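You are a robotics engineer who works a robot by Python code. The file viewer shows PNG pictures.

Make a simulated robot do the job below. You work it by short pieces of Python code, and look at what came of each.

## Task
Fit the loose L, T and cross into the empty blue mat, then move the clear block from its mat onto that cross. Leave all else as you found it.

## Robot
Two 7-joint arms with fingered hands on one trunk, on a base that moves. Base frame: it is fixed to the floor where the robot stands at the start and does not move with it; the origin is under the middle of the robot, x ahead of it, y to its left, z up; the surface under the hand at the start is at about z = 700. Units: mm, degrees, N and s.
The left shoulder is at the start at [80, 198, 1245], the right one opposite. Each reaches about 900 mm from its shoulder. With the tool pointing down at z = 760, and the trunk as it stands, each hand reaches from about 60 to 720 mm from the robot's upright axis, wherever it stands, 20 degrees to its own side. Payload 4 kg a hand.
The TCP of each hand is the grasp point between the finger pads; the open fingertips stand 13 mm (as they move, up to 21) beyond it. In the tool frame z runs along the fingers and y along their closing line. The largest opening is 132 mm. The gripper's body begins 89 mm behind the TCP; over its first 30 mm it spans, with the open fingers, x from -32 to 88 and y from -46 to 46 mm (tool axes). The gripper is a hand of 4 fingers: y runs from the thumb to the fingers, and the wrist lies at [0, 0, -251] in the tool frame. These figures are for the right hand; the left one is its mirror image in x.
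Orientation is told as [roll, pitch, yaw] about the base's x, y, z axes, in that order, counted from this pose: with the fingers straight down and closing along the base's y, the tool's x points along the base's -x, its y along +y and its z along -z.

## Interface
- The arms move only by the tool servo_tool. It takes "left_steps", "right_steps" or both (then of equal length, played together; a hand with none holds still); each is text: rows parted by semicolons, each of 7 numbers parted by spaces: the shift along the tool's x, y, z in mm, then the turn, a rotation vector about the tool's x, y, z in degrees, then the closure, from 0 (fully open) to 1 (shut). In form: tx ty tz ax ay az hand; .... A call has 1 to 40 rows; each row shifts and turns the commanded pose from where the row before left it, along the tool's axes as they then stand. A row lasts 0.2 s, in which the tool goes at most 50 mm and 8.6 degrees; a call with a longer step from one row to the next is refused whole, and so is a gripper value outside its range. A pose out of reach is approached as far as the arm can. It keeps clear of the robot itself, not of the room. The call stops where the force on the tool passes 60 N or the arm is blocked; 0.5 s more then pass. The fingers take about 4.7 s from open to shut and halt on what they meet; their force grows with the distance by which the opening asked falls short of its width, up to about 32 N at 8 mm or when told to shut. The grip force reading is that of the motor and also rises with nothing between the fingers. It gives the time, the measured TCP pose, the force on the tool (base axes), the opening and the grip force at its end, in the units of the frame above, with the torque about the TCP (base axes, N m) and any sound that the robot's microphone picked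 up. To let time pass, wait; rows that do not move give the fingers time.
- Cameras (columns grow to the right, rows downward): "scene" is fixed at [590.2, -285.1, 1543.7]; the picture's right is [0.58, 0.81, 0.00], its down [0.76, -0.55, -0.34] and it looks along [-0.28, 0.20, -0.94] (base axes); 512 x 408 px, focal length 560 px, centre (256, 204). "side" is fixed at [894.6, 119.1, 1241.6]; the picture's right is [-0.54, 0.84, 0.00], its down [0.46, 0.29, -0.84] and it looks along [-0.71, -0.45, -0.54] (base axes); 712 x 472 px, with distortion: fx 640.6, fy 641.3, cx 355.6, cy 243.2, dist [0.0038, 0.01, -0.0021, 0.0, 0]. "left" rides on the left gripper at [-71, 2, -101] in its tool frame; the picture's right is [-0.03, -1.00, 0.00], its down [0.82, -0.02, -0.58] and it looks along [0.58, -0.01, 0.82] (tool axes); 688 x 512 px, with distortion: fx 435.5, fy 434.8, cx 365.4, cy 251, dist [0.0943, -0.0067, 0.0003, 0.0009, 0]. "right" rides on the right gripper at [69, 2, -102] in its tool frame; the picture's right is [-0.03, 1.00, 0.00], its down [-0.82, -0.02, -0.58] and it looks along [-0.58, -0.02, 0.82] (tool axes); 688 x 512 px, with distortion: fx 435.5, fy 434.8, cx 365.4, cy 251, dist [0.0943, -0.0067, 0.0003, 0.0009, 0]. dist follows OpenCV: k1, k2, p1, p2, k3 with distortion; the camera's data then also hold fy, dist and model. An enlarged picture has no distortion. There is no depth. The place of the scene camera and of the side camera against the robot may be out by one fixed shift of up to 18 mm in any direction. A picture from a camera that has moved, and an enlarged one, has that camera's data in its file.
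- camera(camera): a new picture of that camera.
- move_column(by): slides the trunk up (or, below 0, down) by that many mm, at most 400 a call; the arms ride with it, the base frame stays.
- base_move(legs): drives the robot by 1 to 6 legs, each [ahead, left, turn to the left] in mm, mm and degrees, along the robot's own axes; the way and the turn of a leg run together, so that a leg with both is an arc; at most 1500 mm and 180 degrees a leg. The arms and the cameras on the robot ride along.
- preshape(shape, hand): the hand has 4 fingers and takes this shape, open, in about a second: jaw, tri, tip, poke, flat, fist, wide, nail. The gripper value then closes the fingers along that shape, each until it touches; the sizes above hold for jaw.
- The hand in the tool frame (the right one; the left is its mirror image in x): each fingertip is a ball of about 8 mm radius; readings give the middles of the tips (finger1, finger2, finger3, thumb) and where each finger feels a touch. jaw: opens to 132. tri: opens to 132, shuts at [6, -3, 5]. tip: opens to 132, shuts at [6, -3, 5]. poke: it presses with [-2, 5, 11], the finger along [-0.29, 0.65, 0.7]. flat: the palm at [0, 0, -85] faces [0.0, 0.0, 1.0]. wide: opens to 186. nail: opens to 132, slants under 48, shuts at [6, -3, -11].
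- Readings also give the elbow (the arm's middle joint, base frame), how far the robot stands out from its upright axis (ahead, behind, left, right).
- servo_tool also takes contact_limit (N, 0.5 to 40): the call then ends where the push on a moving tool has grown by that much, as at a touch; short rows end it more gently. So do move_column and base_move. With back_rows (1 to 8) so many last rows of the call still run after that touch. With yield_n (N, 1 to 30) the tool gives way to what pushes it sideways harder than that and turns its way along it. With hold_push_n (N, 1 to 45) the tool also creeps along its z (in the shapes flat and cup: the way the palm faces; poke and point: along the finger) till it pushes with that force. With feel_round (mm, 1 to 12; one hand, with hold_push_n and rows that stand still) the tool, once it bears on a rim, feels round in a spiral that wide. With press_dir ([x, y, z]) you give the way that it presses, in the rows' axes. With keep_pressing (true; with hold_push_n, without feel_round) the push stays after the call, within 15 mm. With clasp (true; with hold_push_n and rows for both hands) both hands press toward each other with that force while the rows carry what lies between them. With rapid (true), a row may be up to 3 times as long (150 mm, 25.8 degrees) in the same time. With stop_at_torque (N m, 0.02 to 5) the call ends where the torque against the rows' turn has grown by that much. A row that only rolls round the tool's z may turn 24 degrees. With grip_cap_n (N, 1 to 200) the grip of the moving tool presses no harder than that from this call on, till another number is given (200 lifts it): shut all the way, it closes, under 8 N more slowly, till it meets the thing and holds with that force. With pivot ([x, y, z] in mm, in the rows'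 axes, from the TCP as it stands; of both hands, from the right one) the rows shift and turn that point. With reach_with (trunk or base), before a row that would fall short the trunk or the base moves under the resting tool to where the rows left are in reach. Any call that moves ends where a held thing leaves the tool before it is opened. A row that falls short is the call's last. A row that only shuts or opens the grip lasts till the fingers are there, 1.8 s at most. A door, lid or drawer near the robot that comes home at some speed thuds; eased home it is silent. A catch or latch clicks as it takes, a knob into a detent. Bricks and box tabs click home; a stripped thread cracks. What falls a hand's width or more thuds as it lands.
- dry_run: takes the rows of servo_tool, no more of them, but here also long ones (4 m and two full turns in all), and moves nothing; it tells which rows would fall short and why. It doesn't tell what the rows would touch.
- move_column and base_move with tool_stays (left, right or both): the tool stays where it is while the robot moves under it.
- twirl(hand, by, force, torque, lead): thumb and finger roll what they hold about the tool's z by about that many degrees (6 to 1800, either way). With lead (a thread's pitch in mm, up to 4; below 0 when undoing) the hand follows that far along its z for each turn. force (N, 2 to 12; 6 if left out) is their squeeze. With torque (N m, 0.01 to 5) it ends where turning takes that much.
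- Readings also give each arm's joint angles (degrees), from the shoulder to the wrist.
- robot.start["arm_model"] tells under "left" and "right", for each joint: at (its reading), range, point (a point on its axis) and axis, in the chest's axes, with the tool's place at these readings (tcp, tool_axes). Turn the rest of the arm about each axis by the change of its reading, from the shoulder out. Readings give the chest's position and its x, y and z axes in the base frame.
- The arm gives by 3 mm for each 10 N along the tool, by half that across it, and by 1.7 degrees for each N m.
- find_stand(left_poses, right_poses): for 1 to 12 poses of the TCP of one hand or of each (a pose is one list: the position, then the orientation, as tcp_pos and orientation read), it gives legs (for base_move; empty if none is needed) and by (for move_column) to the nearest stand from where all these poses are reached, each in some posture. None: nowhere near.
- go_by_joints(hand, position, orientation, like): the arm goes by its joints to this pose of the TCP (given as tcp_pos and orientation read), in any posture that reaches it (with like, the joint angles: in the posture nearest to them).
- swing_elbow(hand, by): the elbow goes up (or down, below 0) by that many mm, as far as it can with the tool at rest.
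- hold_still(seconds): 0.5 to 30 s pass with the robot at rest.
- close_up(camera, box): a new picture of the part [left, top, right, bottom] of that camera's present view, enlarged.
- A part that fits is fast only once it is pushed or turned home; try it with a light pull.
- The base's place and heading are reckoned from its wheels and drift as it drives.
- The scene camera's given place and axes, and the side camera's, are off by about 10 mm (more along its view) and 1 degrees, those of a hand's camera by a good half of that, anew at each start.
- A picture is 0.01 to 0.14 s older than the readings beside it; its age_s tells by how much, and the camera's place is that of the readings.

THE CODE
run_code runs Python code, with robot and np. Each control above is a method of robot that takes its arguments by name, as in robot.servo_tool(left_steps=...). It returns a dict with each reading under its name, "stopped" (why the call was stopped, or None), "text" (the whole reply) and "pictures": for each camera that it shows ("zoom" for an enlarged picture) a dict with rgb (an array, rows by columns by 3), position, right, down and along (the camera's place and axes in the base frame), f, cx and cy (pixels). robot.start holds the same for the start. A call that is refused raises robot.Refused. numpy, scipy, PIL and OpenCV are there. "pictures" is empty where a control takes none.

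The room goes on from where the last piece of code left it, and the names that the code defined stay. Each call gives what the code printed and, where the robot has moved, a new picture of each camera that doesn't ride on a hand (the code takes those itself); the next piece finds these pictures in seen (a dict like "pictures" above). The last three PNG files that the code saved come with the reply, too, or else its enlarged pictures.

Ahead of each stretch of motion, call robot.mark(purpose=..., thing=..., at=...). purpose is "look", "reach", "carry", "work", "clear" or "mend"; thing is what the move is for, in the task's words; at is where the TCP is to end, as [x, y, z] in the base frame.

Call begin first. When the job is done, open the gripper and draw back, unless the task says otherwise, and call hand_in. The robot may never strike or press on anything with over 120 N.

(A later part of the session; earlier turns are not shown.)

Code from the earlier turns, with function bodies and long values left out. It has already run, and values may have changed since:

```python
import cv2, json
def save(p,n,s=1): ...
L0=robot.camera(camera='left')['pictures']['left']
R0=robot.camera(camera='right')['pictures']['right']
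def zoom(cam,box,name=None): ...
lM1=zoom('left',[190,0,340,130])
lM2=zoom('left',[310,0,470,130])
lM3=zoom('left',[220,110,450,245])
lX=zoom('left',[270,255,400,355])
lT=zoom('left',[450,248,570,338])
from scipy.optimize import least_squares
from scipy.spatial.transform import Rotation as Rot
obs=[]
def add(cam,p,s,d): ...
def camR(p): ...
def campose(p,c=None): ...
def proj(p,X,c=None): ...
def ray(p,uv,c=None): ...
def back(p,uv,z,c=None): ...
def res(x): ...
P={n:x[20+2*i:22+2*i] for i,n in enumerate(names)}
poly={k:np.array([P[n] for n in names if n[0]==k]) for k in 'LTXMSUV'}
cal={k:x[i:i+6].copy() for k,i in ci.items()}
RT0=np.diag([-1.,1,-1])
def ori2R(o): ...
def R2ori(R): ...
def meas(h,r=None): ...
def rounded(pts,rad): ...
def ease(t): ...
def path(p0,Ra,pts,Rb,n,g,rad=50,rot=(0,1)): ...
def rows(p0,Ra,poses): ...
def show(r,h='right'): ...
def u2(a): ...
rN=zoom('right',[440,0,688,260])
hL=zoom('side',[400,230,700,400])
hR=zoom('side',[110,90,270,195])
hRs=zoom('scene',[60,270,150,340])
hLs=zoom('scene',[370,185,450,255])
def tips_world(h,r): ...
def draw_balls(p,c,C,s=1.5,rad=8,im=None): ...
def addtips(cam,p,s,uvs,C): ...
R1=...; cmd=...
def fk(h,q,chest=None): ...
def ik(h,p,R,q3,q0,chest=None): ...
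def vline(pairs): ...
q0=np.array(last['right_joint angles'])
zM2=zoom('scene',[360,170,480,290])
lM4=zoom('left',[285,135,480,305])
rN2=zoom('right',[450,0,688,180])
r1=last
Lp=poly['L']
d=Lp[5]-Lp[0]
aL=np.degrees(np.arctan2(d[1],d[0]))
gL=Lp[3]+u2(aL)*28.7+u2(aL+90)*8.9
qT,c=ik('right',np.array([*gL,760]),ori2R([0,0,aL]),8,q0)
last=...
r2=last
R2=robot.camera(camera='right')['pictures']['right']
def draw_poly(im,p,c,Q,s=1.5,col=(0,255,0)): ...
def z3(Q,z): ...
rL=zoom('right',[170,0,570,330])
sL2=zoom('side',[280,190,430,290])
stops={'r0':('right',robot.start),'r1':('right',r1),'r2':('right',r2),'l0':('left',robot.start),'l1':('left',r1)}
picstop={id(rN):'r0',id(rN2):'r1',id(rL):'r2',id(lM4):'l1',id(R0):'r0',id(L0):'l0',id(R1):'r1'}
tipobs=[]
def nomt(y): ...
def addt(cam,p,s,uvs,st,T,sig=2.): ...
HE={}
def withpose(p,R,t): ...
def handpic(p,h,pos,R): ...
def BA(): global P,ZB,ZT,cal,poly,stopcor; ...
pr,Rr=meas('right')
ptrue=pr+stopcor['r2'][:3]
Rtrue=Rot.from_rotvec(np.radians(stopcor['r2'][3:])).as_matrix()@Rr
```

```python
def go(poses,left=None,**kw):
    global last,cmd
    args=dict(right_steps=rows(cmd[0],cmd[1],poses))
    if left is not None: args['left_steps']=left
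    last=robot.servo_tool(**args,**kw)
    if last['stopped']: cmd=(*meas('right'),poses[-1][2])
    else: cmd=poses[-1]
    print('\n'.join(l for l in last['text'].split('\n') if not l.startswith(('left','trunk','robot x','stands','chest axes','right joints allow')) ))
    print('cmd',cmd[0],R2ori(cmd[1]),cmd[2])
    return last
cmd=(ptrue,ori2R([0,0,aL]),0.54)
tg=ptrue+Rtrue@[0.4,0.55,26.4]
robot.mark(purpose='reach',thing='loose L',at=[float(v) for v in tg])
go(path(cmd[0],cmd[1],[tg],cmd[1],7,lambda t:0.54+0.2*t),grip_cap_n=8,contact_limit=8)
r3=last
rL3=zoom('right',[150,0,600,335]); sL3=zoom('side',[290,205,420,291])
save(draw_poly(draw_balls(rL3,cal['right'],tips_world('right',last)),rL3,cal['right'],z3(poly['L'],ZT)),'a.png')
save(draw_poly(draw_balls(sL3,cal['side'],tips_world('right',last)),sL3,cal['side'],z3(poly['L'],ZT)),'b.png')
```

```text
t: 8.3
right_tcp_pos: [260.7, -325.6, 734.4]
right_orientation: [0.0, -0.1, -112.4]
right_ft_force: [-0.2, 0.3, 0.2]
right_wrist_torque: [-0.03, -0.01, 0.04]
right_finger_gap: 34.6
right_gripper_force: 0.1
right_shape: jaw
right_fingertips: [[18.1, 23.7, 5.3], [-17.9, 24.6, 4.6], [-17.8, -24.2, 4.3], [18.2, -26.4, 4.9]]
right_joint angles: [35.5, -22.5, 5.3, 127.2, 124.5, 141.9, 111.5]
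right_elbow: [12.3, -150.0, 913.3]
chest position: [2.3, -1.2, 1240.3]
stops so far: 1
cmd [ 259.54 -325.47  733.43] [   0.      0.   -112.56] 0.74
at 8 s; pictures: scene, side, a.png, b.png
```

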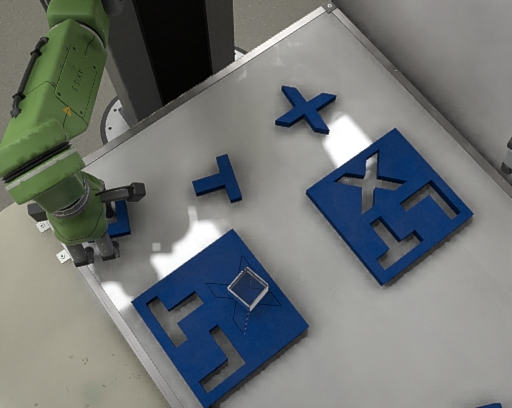

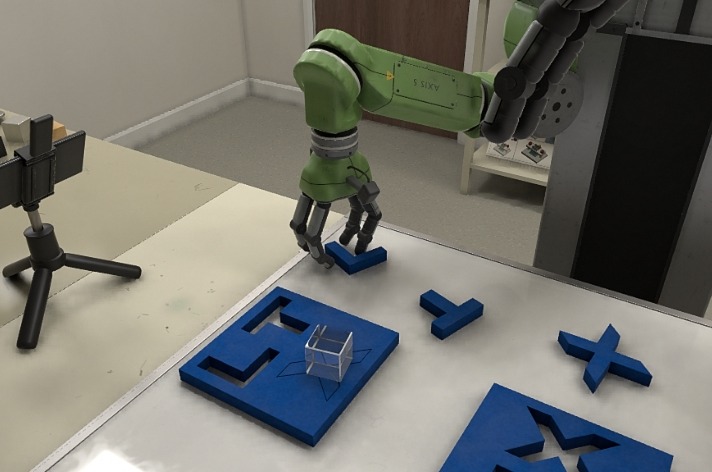

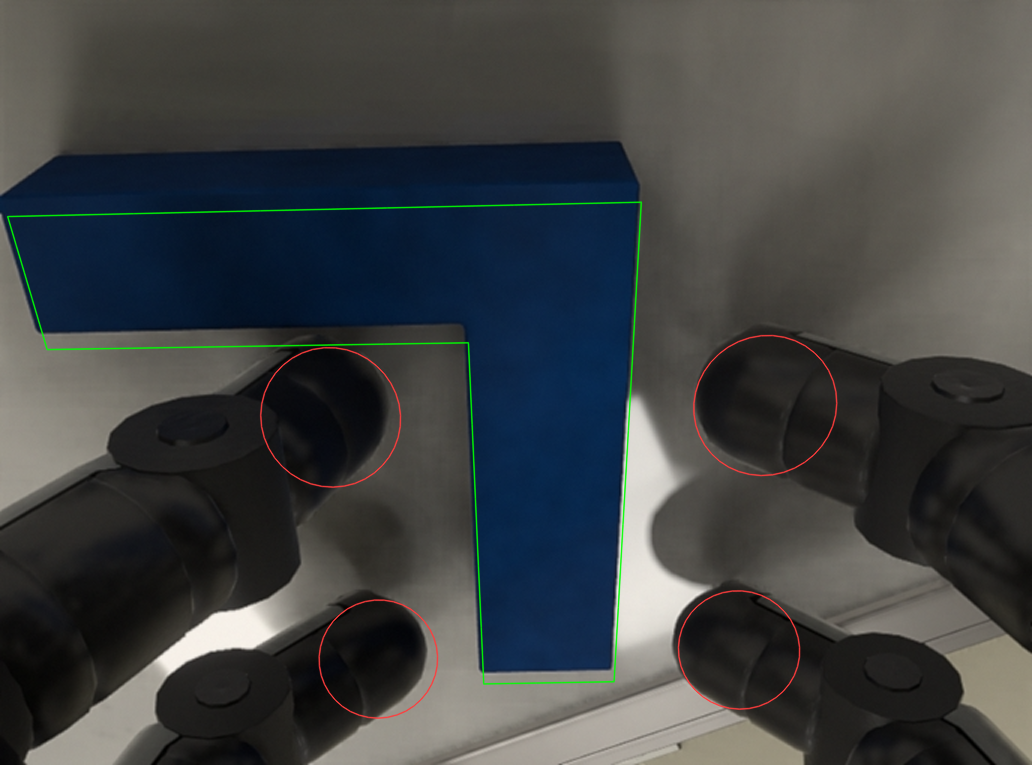

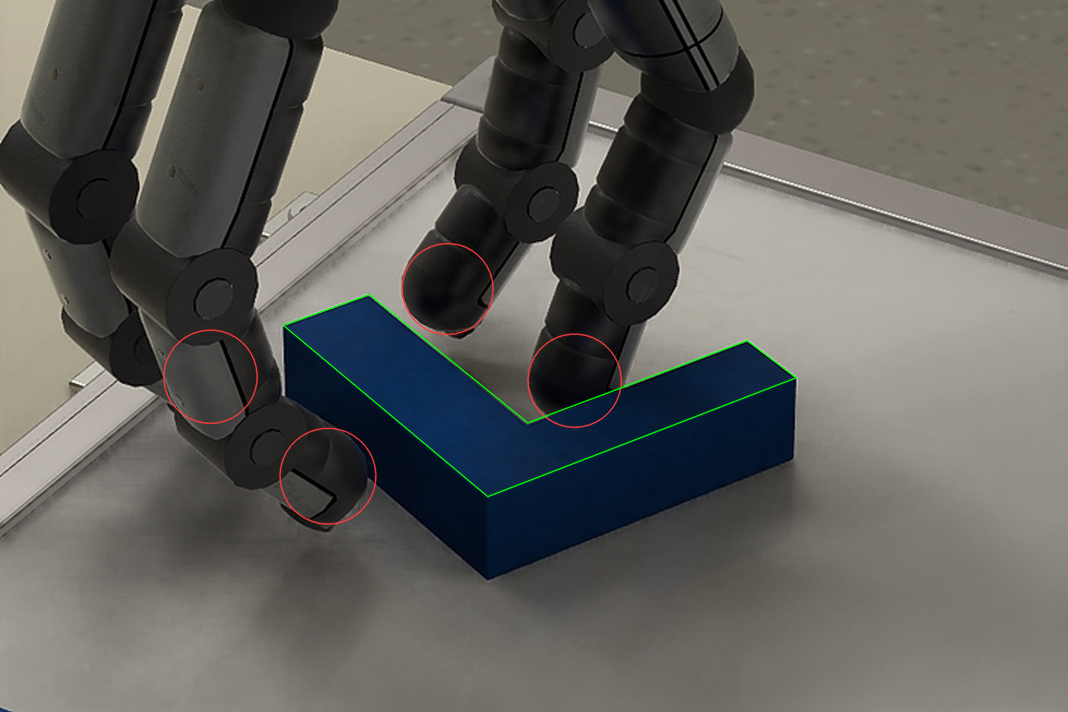

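```python
from scipy.ndimage import map_coordinates, gaussian_filter
def inpoly(Q,pts):
    x,y=pts[...,0],pts[...,1]; ins=np.zeros(x.shape,bool)
    for i in range(len(Q)):
        a,b=Q[i],Q[(i+1)%len(Q)]
        ins^=((a[1]>y)!=(b[1]>y))&(x<(b[0]-a[0])*(y-a[1])/(b[1]-a[1]+1e-12)+a[0])
    return ins
class Prism:
    # top at z=0, bottom at -h; first loop is the outline, the rest are holes
    def __init__(s,loops,h,step=1.5):
        s.loops=loops;s.h=h;X=[];D=[];I=[]
        for li,Q in enumerate(loops):
            for i in range(len(Q)):
                a,b=Q[i],Q[(i+1)%len(Q)];l=np.linalg.norm(b-a);d=(b-a)/l
                for t in np.arange(1.5,l-1.4,step):
                    for z in (0,-h): X.append([*(a+d*t),z]);D.append([*d,0]);I.append((li,i))
        s.X=np.array(X);s.D=np.array(D);s.I=np.array(I)
    def solid(s,p):
        m=np.zeros(p.shape[:-1],bool)
        for Q in s.loops: m^=inpoly(Q,p)
        return m
    def hides(s,X,c):
        d=c-X; zs=np.linspace(-s.h+.4,-.05,24); t=(zs[None]-X[:,2:3])/d[:,2:3]
        p=X[:,None]+t[...,None]*d[:,None]; return (s.solid(p)&(t>0)).any(1)
def find_edges(p,c,M,R,t,rng,occ=(),toponly=False):
    cp=campose(p,c)[1]; vis=~M.hides(M.X,R.T@(cp-t)); W=M.X@R.T+t
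    if toponly: vis&=M.X[:,2]==0
    for O,Ro,to in occ:
        for sh in ([0,0,0],[1.2,0,0],[-1.2,0,0],[0,1.2,0],[0,-1.2,0]): vis&=~O.hides((W-to)@Ro+sh,Ro.T@(cp-to))
    q=proj(p,W,c); q2=proj(p,W+M.D@R.T*.5,c); d=q2-q; d/=np.linalg.norm(d,axis=1)[:,None]; n=np.c_[-d[:,1],d[:,0]]
    H,Wd=p['rgb'].shape[:2]; m=rng+5; vis&=(q[:,0]>m)&(q[:,0]<Wd-m)&(q[:,1]>m)&(q[:,1]<H-m)
    Xo=M.X.copy(); Xo[:,2]=-M.h-Xo[:,2]; sep=np.abs(((proj(p,Xo@R.T+t,c)-q)*n).sum(1))
    visO=~M.hides(Xo,R.T@(cp-t)); vis&=~(visO&(sep<4))
    idx=np.where(vis)[0]; ss=np.arange(-m,m+.01,.25)
    if '_g' not in p: p['_g']=[gaussian_filter(p['rgb'][...,k].astype(float),.8) for k in range(3)]
    S=q[idx,None]+ss[None,:,None]*n[idx,None]-0.5
    V=np.stack([map_coordinates(g,[S[...,1],S[...,0]],order=1) for g in p['_g']],-1)
    G=np.zeros(V.shape[:2]); G[:,4:-4]=np.linalg.norm(V[:,8:]-V[:,:-8],axis=2); B=V[...,2]-V[...,0]
    out=[]
    for j,i in enumerate(idx):
        lim=min(rng,sep[i]/2) if visO[i] else rng
        g=np.where(np.abs(ss)<=lim,G[j],0); k=g.argmax()
        if g[k]<7 or g[k]<G[j,k-1] or g[k]<G[j,k+1] or max(B[j,k-14],B[j,k+14])<12: continue
        w=np.maximum(G[j,k-5:k+6]-0.7*g[k],0); out.append((i,*(q[i]+(w@ss[k-5:k+6])/w.sum()*n[i]),*n[i]))
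    return np.array(out).reshape(-1,5)
def fit(M,views,R,t,prior=(20,20,20,5,5,10),rngs=(16,8,4,2.5),occ=(),toponly=False,quiet=False):
    x=np.zeros(6); ps=lambda x:(Rot.from_rotvec(np.radians(x[3:])).as_matrix()@R,t+x[:3])
    for rg in rngs:
        E=[find_edges(p,c,M,*ps(x),rg,occ,toponly) for p,c in views]
        def res(x):
            Rn,tn=ps(x)
            return np.concatenate([((proj(p,M.X[e[:,0].astype(int)]@Rn.T+tn,c)-e[:,1:3])*e[:,3:]).sum(1) for (p,c),e in zip(views,E)])
        for it in range(4):
            r0=res(x); w=1/np.sqrt(1+(r0/max(rg/(2+it),.6))**2)
            s=least_squares(lambda x:np.r_[res(x)*w/2,x/np.array(prior)],x); x=s.x
    r0=res(x)
    if not quiet: print('  n',[len(e) for e in E],'med|r|',round(np.median(np.abs(r0)),2),'dx',x,'sd',np.sqrt(np.diag(np.linalg.inv(s.jac.T@s.jac))))
    fit.E=E
    return ps(x)
def overlay(p,c,items,s=1.5,im=None):
    if im is None: im=cv2.resize(p['rgb'],None,fx=s,fy=s,interpolation=cv2.INTER_CUBIC)
    for (M,R,t),col in zip(items,[(0,255,0),(255,200,0),(255,0,255),(0,255,255)]):
        vis=~M.hides(M.X,R.T@(campose(p,c)[1]-t))
        for q in proj(p,M.X[vis]@R.T+t,c)*s-.5:
            if abs(q).max()<3000: cv2.circle(im,tuple(int(v) for v in np.round(q*16)),16,col,-1,cv2.LINE_AA,4)
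    return im
def Rz(a): return Rot.from_euler('z',a,degrees=True).as_matrix()
def eul(R): return Rot.from_matrix(R).as_euler('xyz',degrees=True)
TH=ZT-ZB
# L model in its own frame: origin at grasp point on the top, x along the long arm
ML=Prism([(poly['L']-gL)@Rz(aL)[:2,:2]],TH)
# "hand frame" H: origin TCP, axes as the base at zero orientation
def inhand(p): return handpic(p,'right',np.zeros(3),RT0)
for pic,z in ((rL,-27),(rL3,-1)):
    v=inhand(pic); R_,t_=fit(ML,[(v,cal['right'])],np.eye(3),np.array([0,0,z],float)); print(t_,eul(R_))
print(z3(ML.loops[0],0)@R_.T+t_)
save(overlay(v,cal['right'],[(ML,R_,t_)],im=draw_balls(v,cal['right'],np.array(last['right_fingertips'])@RT0)),'a.png')
```

```text
n [195] med|r| 0.23 dx [-0.48  0.25 -0.18 -0.3   0.57 -0.26] sd [0.08 0.06 0.29 0.66 0.27 0.17]
[ -0.48   0.25 -27.18] [-0.3   0.57 -0.26]
  n [173] med|r| 0.22 dx [-0.76 -0.96 -0.54 -0.52  0.3  -0.3 ] sd [0.08 0.05 0.22 0.52 0.25 0.15]
[-0.76 -0.96 -1.54] [-0.52  0.3  -0.3 ]
[[-43.57   8.43  -1.4 ]
 [-44.04 -54.78  -0.82]
 [-29.92 -54.86  -0.89]
 [-29.32  -9.38  -1.31]
 [ 19.68  -9.46  -1.57]
 [ 19.86   8.2   -1.73]]
at 8 s; pictures: a.png
```

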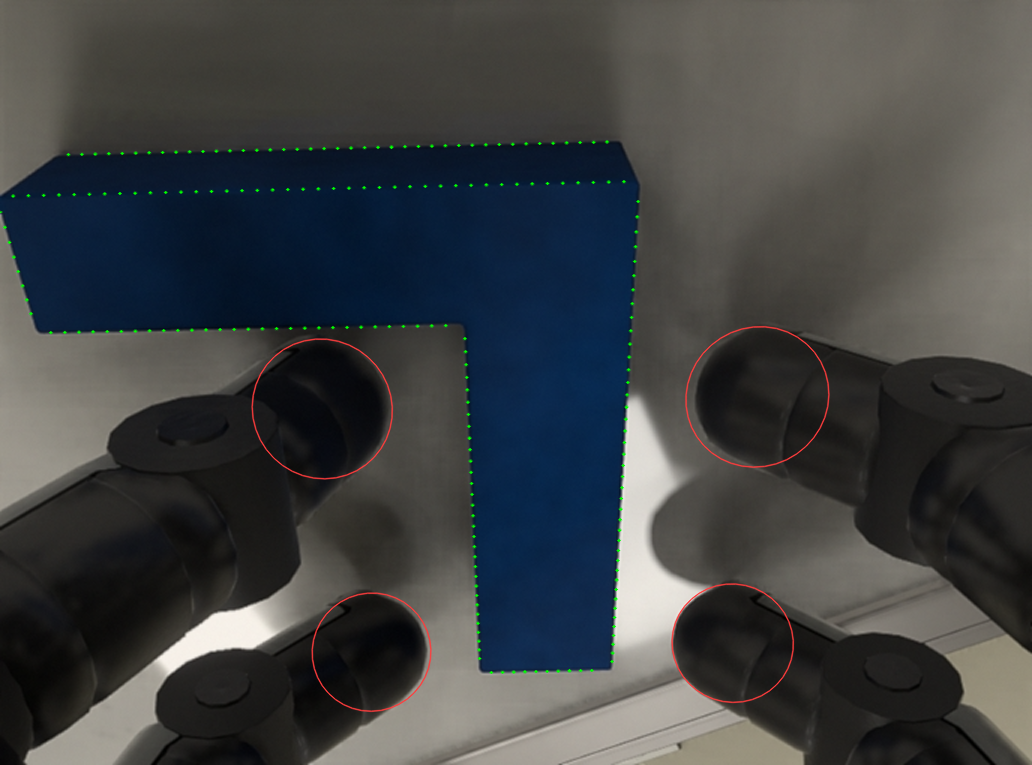

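```python
tg=cmd[0]+cmd[1]@[0.7,-0.6,0.4]
robot.mark(purpose='reach',thing='loose L',at=[float(v) for v in tg])
go([(tg,cmd[1],0.79),(tg,cmd[1],0.84),(tg,cmd[1],1.0)],grip_cap_n=8)
rL4=zoom('right',[150,0,600,335]); v=inhand(rL4)
RhL,thL=fit(ML,[(v,cal['right'])],np.eye(3),np.array([0,0,-1.])); print(thL,eul(RhL)); print(z3(ML.loops[0],0)@RhL.T+thL)
save(overlay(v,cal['right'],[(ML,RhL,thL)],im=draw_balls(v,cal['right'],np.array(last['right_fingertips'])@RT0)),'a.png')
```

```text
t: 10.2
right_tcp_pos: [259.9, -325.7, 733.4]
right_orientation: [0.0, -0.1, -112.4]
right_ft_force: [-0.3, 0.2, -0.7]
right_mean force: [-0.11, 0.04, 0.26]
right_wrist_torque: [-0.01, -0.02, 0.0]
right_finger_gap: 18.2
right_gripper_force: 7.7
right_shape: jaw
right_fingertips: [[17.2, 13.7, 4.4], [-18.0, 15.4, 4.3], [-17.7, -15.2, 3.3], [18.2, -14.3, 5.2]]
right_touch: [[17.9, 9.0, 4.1], [-17.9, 8.9, 3.7], [-18.2, -8.9, 4.4], [17.7, -9.0, 3.7]]
right_joint angles: [35.4, -22.6, 5.2, 127.3, 124.7, 141.7, 111.7]
right_elbow: [12.3, -150.0, 913.3]
chest position: [2.2, -1.2, 1240.3]
stops so far: 1
cmd [ 259.25 -324.59  733.03] [   0.      0.   -112.56] 1.0
  n [167] med|r| 0.21 dx [-0.33 -0.56  0.6  -0.29  0.59  0.18] sd [0.08 0.05 0.23 0.55 0.24 0.16]
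[-0.33 -0.56 -0.4 ] [-0.29  0.59  0.18]
[[-43.22   8.48  -0.  ]
 [-43.16 -54.74   0.32]
 [-29.04 -54.7    0.17]
 [-28.82  -9.22  -0.06]
 [ 20.18  -8.89  -0.57]
 [ 20.22   8.77  -0.66]]
at 10 s; pictures: scene, side, a.png
```

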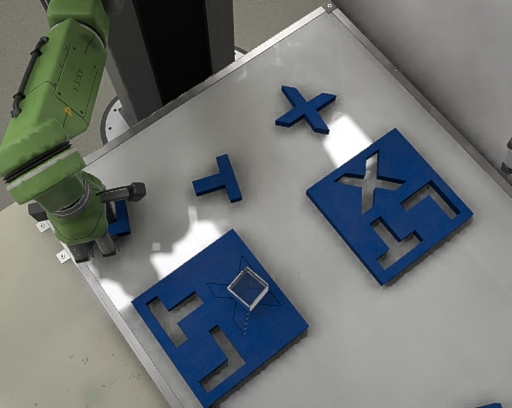

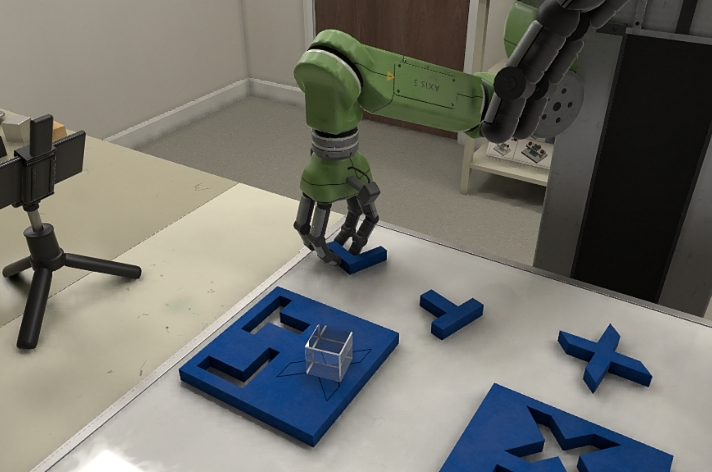

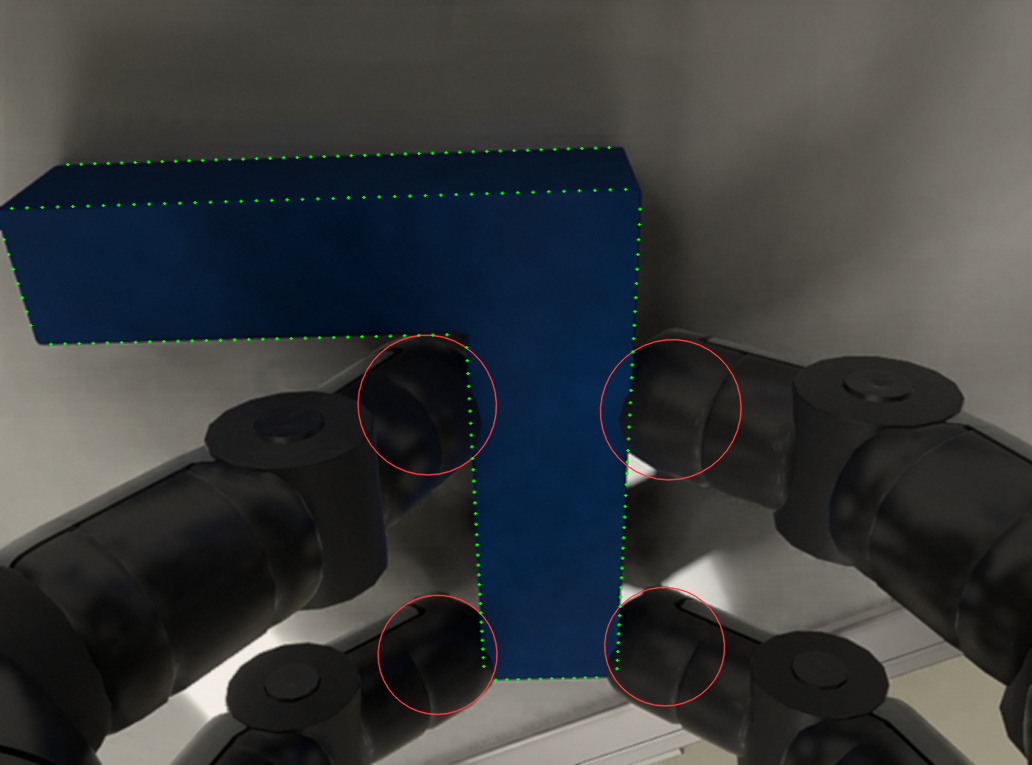

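```python
def align(A,B):
    ca,cb=A.mean(0),B.mean(0); a,b=A-ca,B-cb
    an=np.degrees(np.arctan2((a[:,0]*b[:,1]-a[:,1]*b[:,0]).sum(),(a*b).sum()))
    x=np.r_[cb-Rz(an)[:2,:2]@ca,an,0.8]
    def gaps(x):
        Q=A@Rz(x[2])[:2,:2].T+x[:2]; e=np.roll(B,-1,0)-B; n=np.c_[-e[:,1],e[:,0]]/np.linalg.norm(e,axis=1)[:,None]
        if (B[:,0]*np.roll(B,-1,0)[:,1]-B[:,1]*np.roll(B,-1,0)[:,0]).sum()<0: n=-n
        return np.c_[((Q-B)*n).sum(1),((np.roll(Q,-1,0)-B)*n).sum(1)].ravel()
    x=least_squares(lambda x:gaps(x)-x[3],x).x
    return x,gaps(x)
xL,g=align(ML.loops[0],poly['V']); print(xL,g)
pl,Rl=meas('left')
n=26
lposes=path(pl,Rl,[[612,130,1232]],ori2R([0,-34,0]),14,0); lposes+=[lposes[-1]]*(n-14)
tg=np.array([*xL[:2],758.])
rposes=path(cmd[0],cmd[1],[cmd[0]+[8,10,55],[*(xL[:2]-[20,35]),795],tg],ori2R([0,0,xL[2]]),n,1.0,rad=90,rot=(0.1,0.97))
dr=robot.dry_run(left_steps=rows(pl,Rl,lposes),right_steps=rows(cmd[0],cmd[1],rposes))['text']; print(dr)
if dr.startswith('every row'):
    robot.mark(purpose='carry',thing='loose L',at=[float(xL[0]),float(xL[1]),746.])
    go(rposes,left=rows(pl,Rl,lposes)); r5=last
    print(last['left_tcp_pos'],last['left_orientation'],last['left_ft_force'])
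    rL5=zoom('right',[0,0,688,512]); save(rL5,'a.png',1.5)
    zL5=zoom('scene',[370,145,490,245]); save(zL5,'b.png',2)
    L5=robot.camera(camera='left')['pictures']['left']; save(L5,'c.png')
```

```text
[524.35 117.88   0.87   0.79] [0.83 0.74 0.83 0.92 0.83 0.66 0.65 0.79 0.95 0.72 0.69 0.91]
every row is in reach
left fingertips at the last pose, as now bent (base frame): [[628.0, 204.0, 1239.0], [598.0, 204.0, 1218.0], [598.0, 56.0, 1219.0], [628.0, 56.0, 1239.0]]
right fingertips at the last pose, as now bent (base frame): [[506.0, 132.0, 754.0], [542.0, 133.0, 754.0], [543.0, 103.0, 754.0], [507.0, 103.0, 754.0]]
t: 16.3
right_tcp_pos: [525.2, 117.9, 758.7]
right_orientation: [0.1, 0.0, 0.7]
right_ft_force: [-0.5, 0.0, 0.7]
right_wrist_torque: [0.0, 0.0, 0.01]
right_finger_gap: 17.7
right_gripper_force: 7.8
right_shape: jaw
right_fingertips: [[17.4, 14.8, 5.4], [-18.0, 15.4, 4.3], [-17.9, -13.6, 4.3], [18.2, -14.3, 5.2]]
right_touch: [[18.3, 8.5, 4.8], [-18.0, 9.4, 3.9], [-17.5, -9.1, 3.7], [17.8, -9.0, 3.2]]
right_joint angles: [-35.4, 36.0, 4.5, 57.2, 138.9, 120.5, 83.5]
right_elbow: [271.0, -60.4, 1004.7]
chest position: [4.2, 1.8, 1245.6]
stops so far: 1
cmd [524.35 117.88 758.  ] [0.   0.   0.87] 1.0
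[610.6, 129.5, 1232.4] [0.0, -34.1, -0.2] [0.0, -0.1, -0.3]
at 16 s; pictures: scene, side, a.png, b.png, c.png
```

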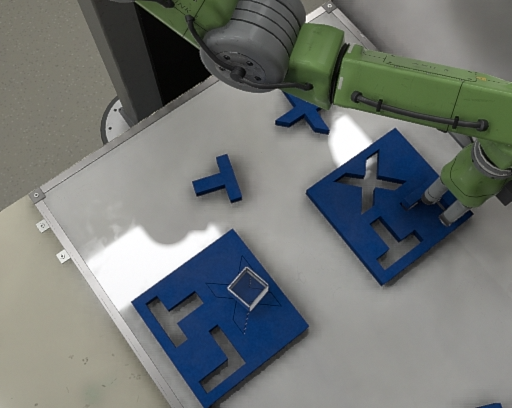

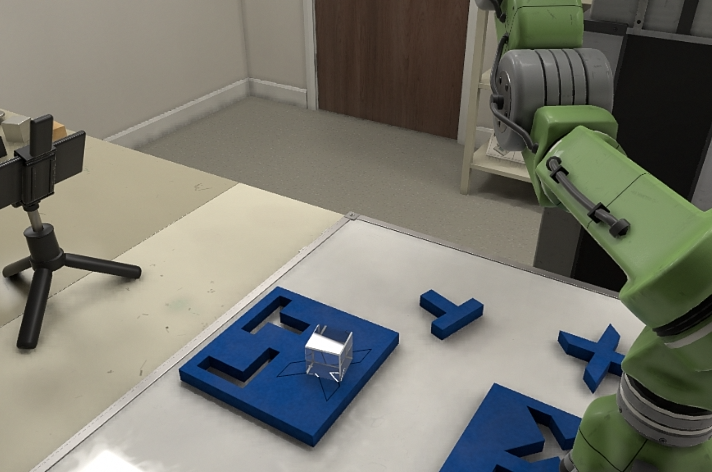

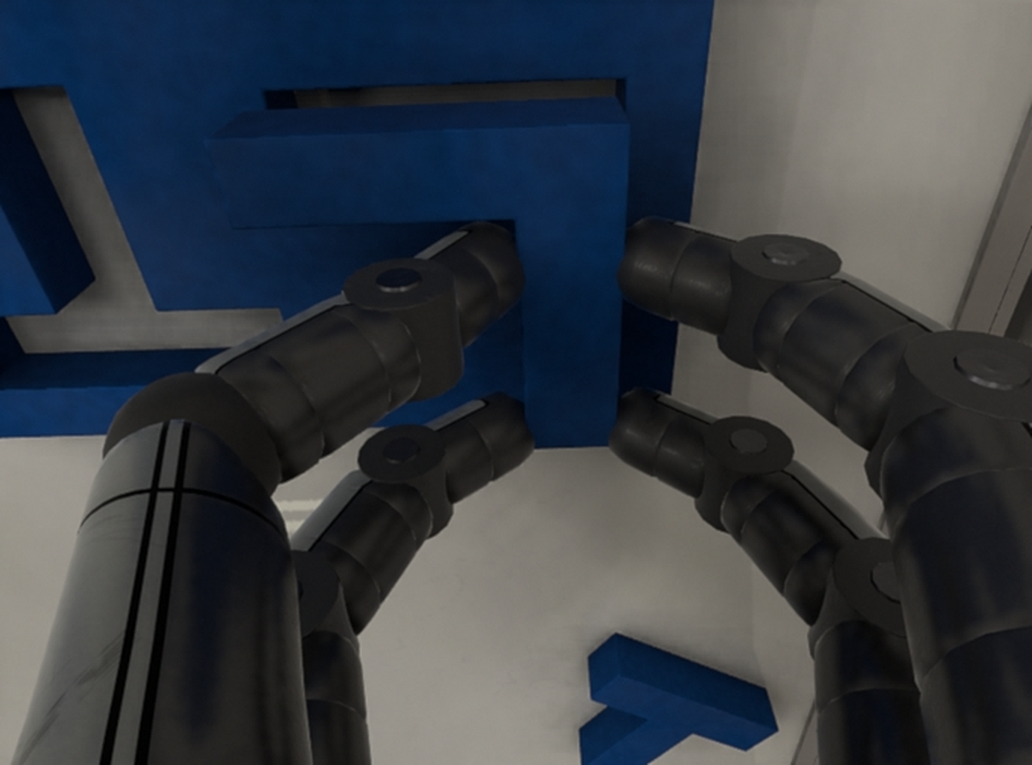

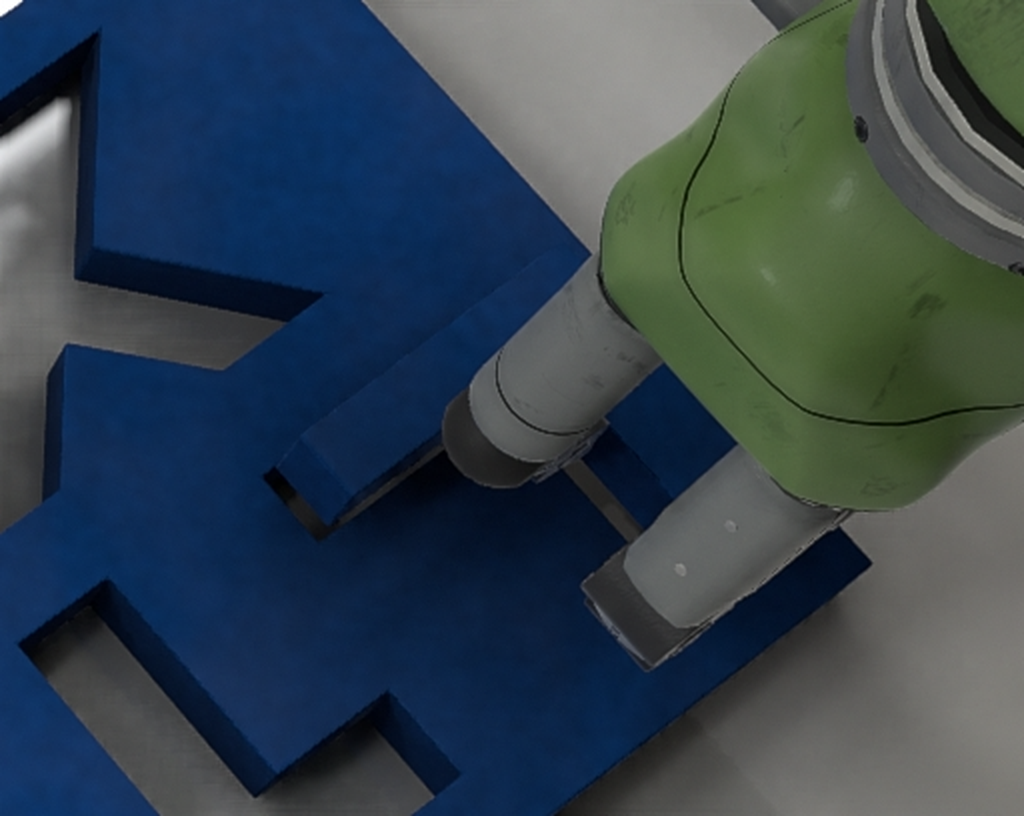

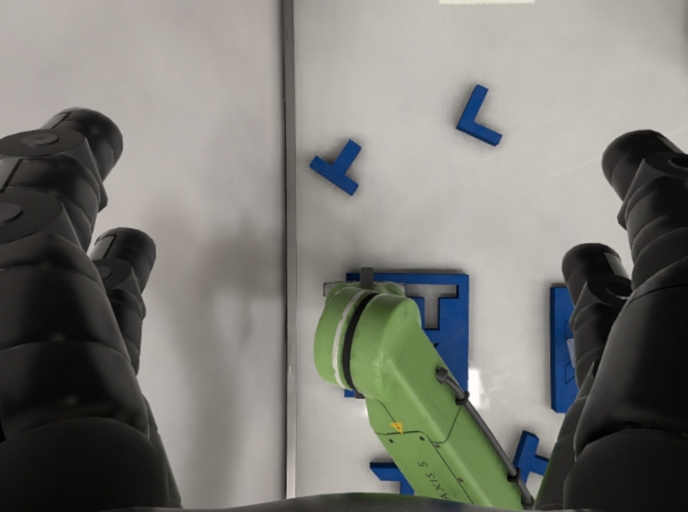

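```python
fT=zoom('left',[285,128,395,210]); fL=zoom('left',[425,75,535,157]); save(fT,'a.png',1.5); save(fL,'b.png',1.5)
for k in 'LVYTUW':
    v=poly[k];e=np.roll(v,-1,0)-v; print(k,np.linalg.norm(e,axis=1))
```

```text
L [63.22 14.13 45.48 49.   17.67 63.44]
V [64.96 15.7  45.76 49.29 19.14 64.99]
Y [65.03 15.4  45.76 49.3  19.15 64.68]
T [18.36 26.6  45.66 20.23 45.81 26.59 18.07 73.93]
U [19.68 26.59 46.16 21.76 46.32 26.65 19.8  75.66]
W [19.98 26.66 45.78 21.47 46.37 26.4  19.51 75.53]
at 16 s; pictures: a.png, b.png
```

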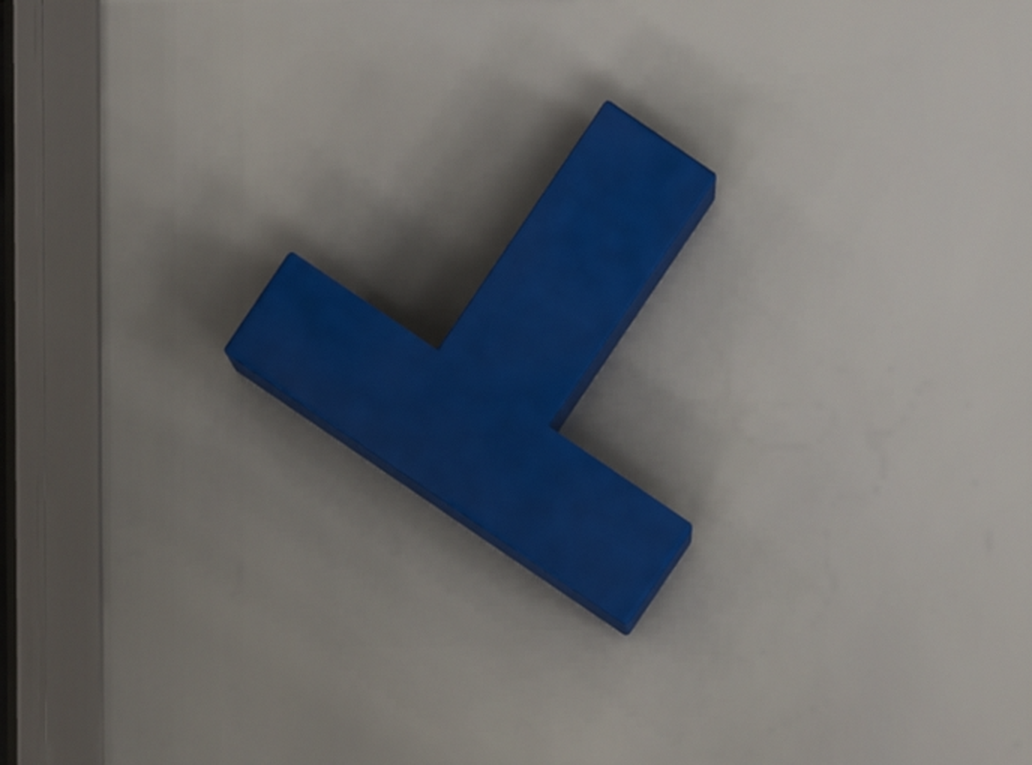

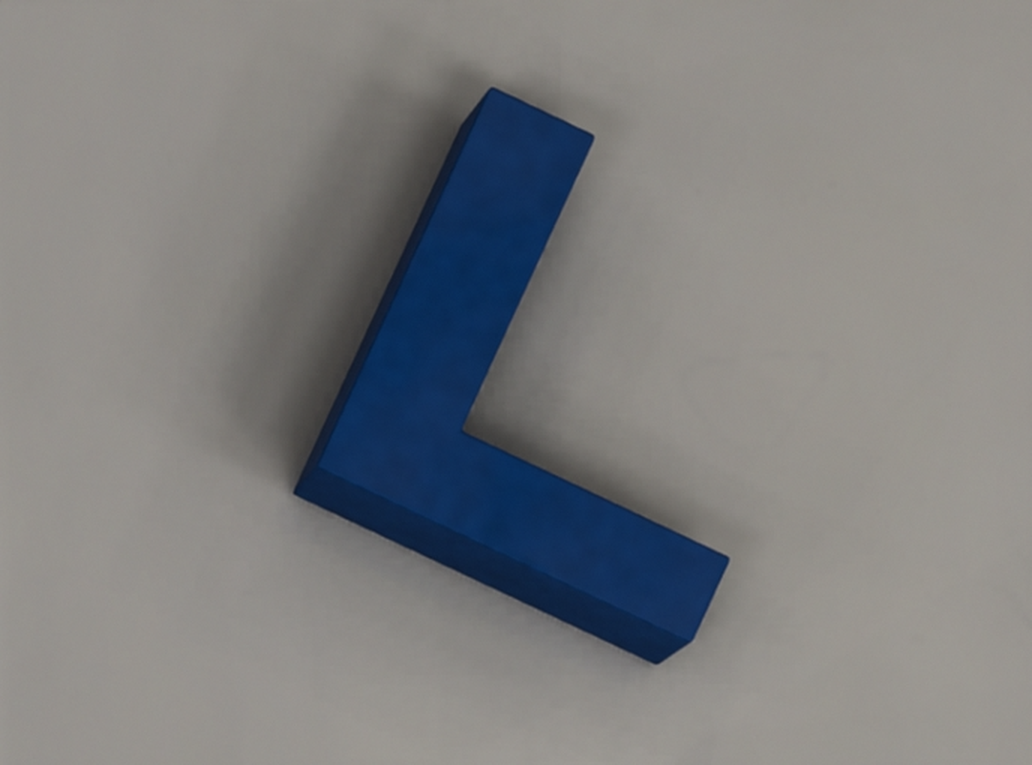

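```python
for p,uv in ((fT,[(224,350),(291,252),(439,349),(607,99),(716,175),(545,424),(692,524),(625,621)]),(fL,[(320,466),(694,640),(730,558),(463,431),(595,136),(490,86)])):
    v=np.array([back(p,np.array(u)/1.5,ZT,cal['left']) for u in uv]); print(v.mean(0),np.linalg.norm(np.roll(v,-1,0)-v,axis=1))
def matmodel(o): return Prism([(poly[k]-o[:2])@Rz(o[2])[:2,:2] for k in 'MVUS'],TH)
MM=matmodel(xL)
rL5b=zoom('right',[130,0,520,290])
vs=[(inhand(rL5),cal['right']),(inhand(rL5b),cal['right'])]
Rp,tp=fit(ML,vs,RhL,thL,prior=(2,2,2,2,2,2),rngs=(8,5,3,2.5)); print('piece',tp,eul(Rp))
Rm,tm=fit(MM,vs,np.eye(3),np.array([0,0,-26.]),prior=(4,4,3,.5,.5,1),rngs=(10,6,3,2.5),occ=[(ML,Rp,tp)]); print('mat',tm,eul(Rm))
print('piece bottom in slot frame',Rm.T@(tp+Rp@[0,0,-TH]-tm),eul(Rm.T@Rp))
save(overlay(*vs[0],[(ML,Rp,tp),(MM,Rm,tm)]),'a.png');save(overlay(*vs[1],[(ML,Rp,tp),(MM,Rm,tm)]),'b.png')
# cross-check in the scene camera
Rw,tw=fit(MM,[(zL5,cal['scene'])],Rz(xL[2]),np.r_[xL[:2],ZT],prior=(1,1,.01,.01,.01,.3),rngs=(4,2.5))
save(overlay(zL5,cal['scene'],[(ML,Rw@Rm.T@Rp,tw+Rw@Rm.T@(tp-tm)),(MM,Rw,tw)],s=2),'c.png')
```

```text
[711.93 155.2  732.4 ] [18.09 26.84 45.95 20.2  46.13 27.1  18.04 73.6 ]
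[787.15 -46.07 732.4 ] [63.36 13.67 45.44 49.17 17.8  63.3 ]
  n [180, 165] med|r| 0.25 dx [-0.05  0.23 -0.17 -1.   -0.48  0.18] sd [0.08 0.05 0.28 0.51 0.17 0.13]
piece [-0.38 -0.33 -0.57] [-1.29  0.11  0.34]
  n [268, 121] med|r| 0.26 dx [-0.79  1.1   0.07 -0.22 -0.15  0.3 ] sd [0.08 0.07 0.26 0.17 0.17 0.07]
mat [ -0.79   1.1  -25.93] [-0.22 -0.15  0.3 ]
piece bottom in slot frame [ 0.39 -1.84  8.97] [-1.07  0.26  0.05]
  n [418] med|r| 0.23 dx [ 0.04 -0.07 -0.   -0.   -0.    0.01] sd [0.08 0.07 0.01 0.01 0.01 0.06]
at 16 s; pictures: a.png, b.png, c.png
```

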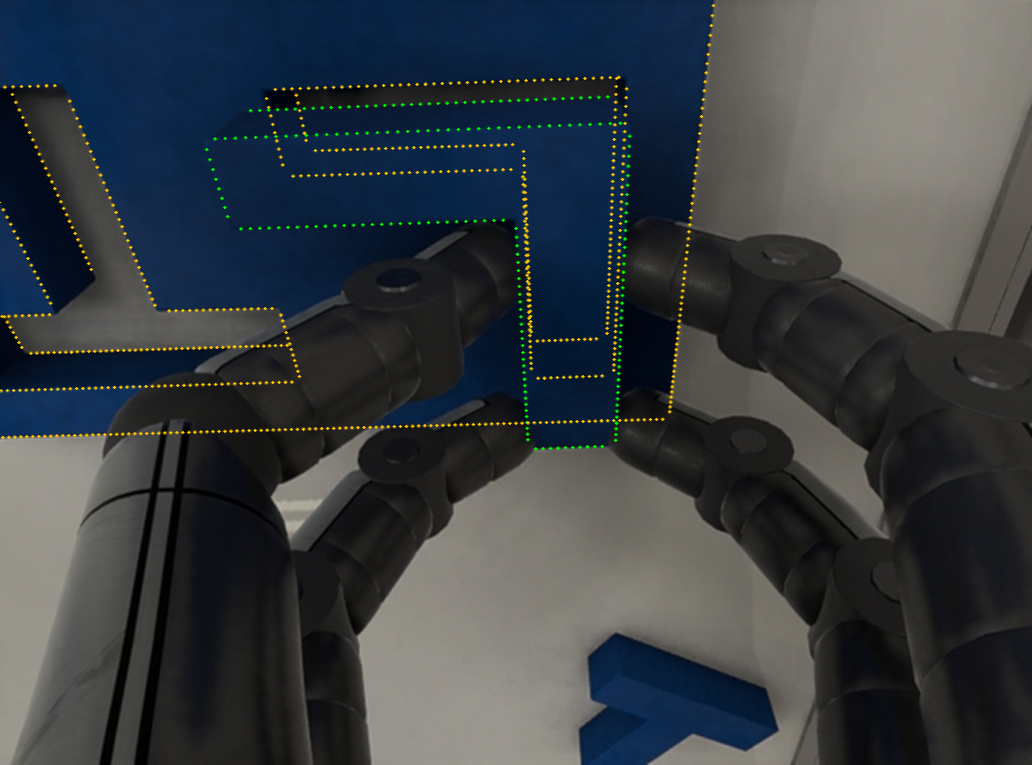

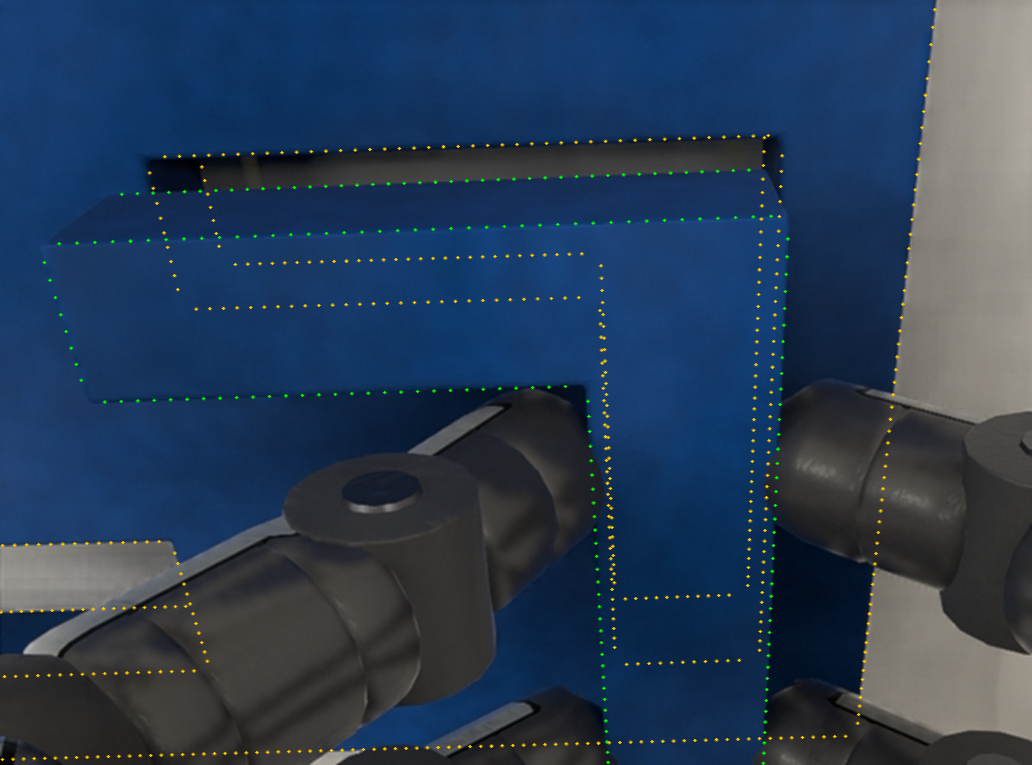

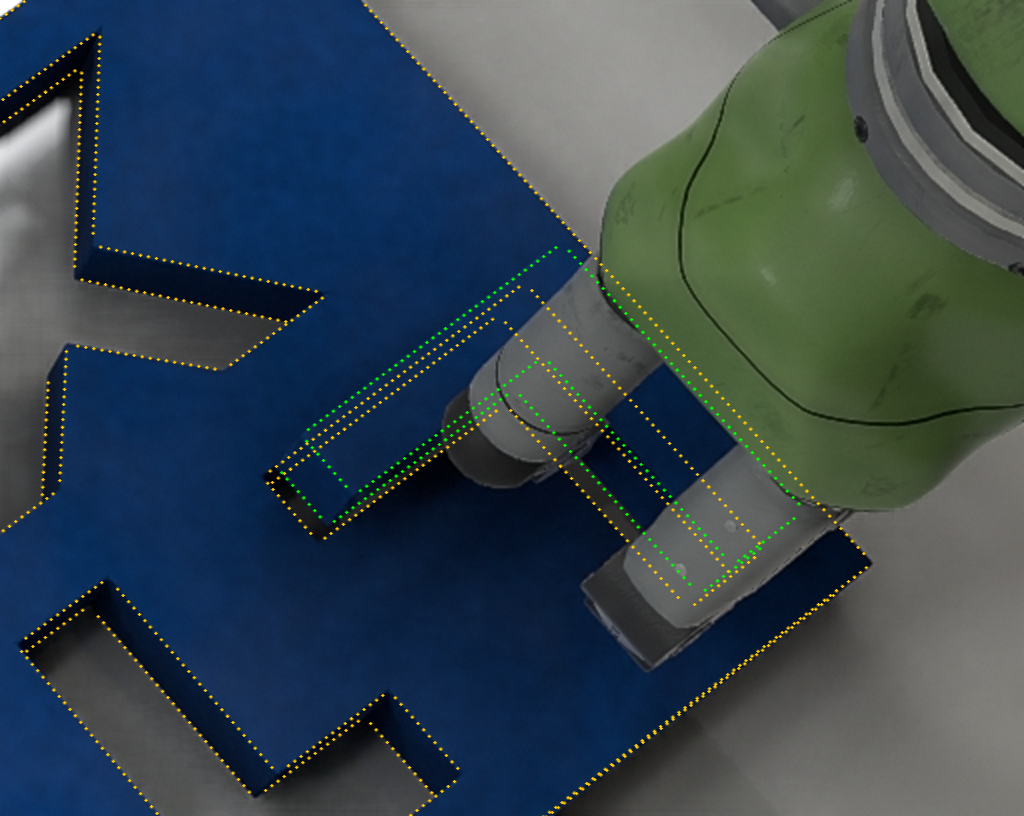

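```python
def toH(p,c,Rm,tm,Rw,tw):
    R,t=campose(p,c); A=Rm@Rw.T
    return (withpose(p,A@R,tm+A@(t-tw)),None)
def enh(im): return np.clip(im.astype(float)*2.2,0,255).astype(np.uint8)
zL5b=zoom('scene',[385,160,470,228]); rL5c=zoom('right',[120,40,280,160])
Rw,tw=fit(MM,[(zL5,cal['scene']),(zL5b,cal['scene'])],Rz(xL[2]),np.r_[xL[:2],ZT],prior=(1,1,.01,.01,.01,.3),rngs=(4,2.5))
sv=toH(zL5b,cal['scene'],Rm,tm,Rw,tw)
vs2=vs+[sv,(inhand(rL5c),cal['right'])]
Rp,tp=fit(ML,vs2,RhL,thL,prior=(2,2,2,1,1,2),rngs=(6,4,3,2.5)); print('piece',tp,eul(Rp))
print('piece bottom in slot frame',Rm.T@(tp+Rp@[0,0,-TH]-tm),eul(Rm.T@Rp))
def ov(v,items,s=1.5): return overlay(*v,items,s=s,im=cv2.resize(enh(v[0]['rgb']),None,fx=s,fy=s,interpolation=cv2.INTER_CUBIC))
save(ov(sv,[(ML,Rp,tp)],2),'a.png');save(ov(vs2[3],[(ML,Rp,tp)]),'b.png')
```

```text
n [419, 133] med|r| 0.25 dx [ 0.07 -0.08  0.    0.   -0.    0.02] sd [0.07 0.06 0.01 0.01 0.01 0.06]
  n [178, 163, 106, 54] med|r| 0.45 dx [-0.18  0.21  0.33 -0.35 -0.31  0.35] sd [0.06 0.05 0.2  0.3  0.12 0.09]
piece [-0.51 -0.35 -0.07] [-0.65  0.28  0.52]
piece bottom in slot frame [ 0.22 -1.67  9.47] [-0.42  0.43  0.22]
at 16 s; pictures: a.png, b.png
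```

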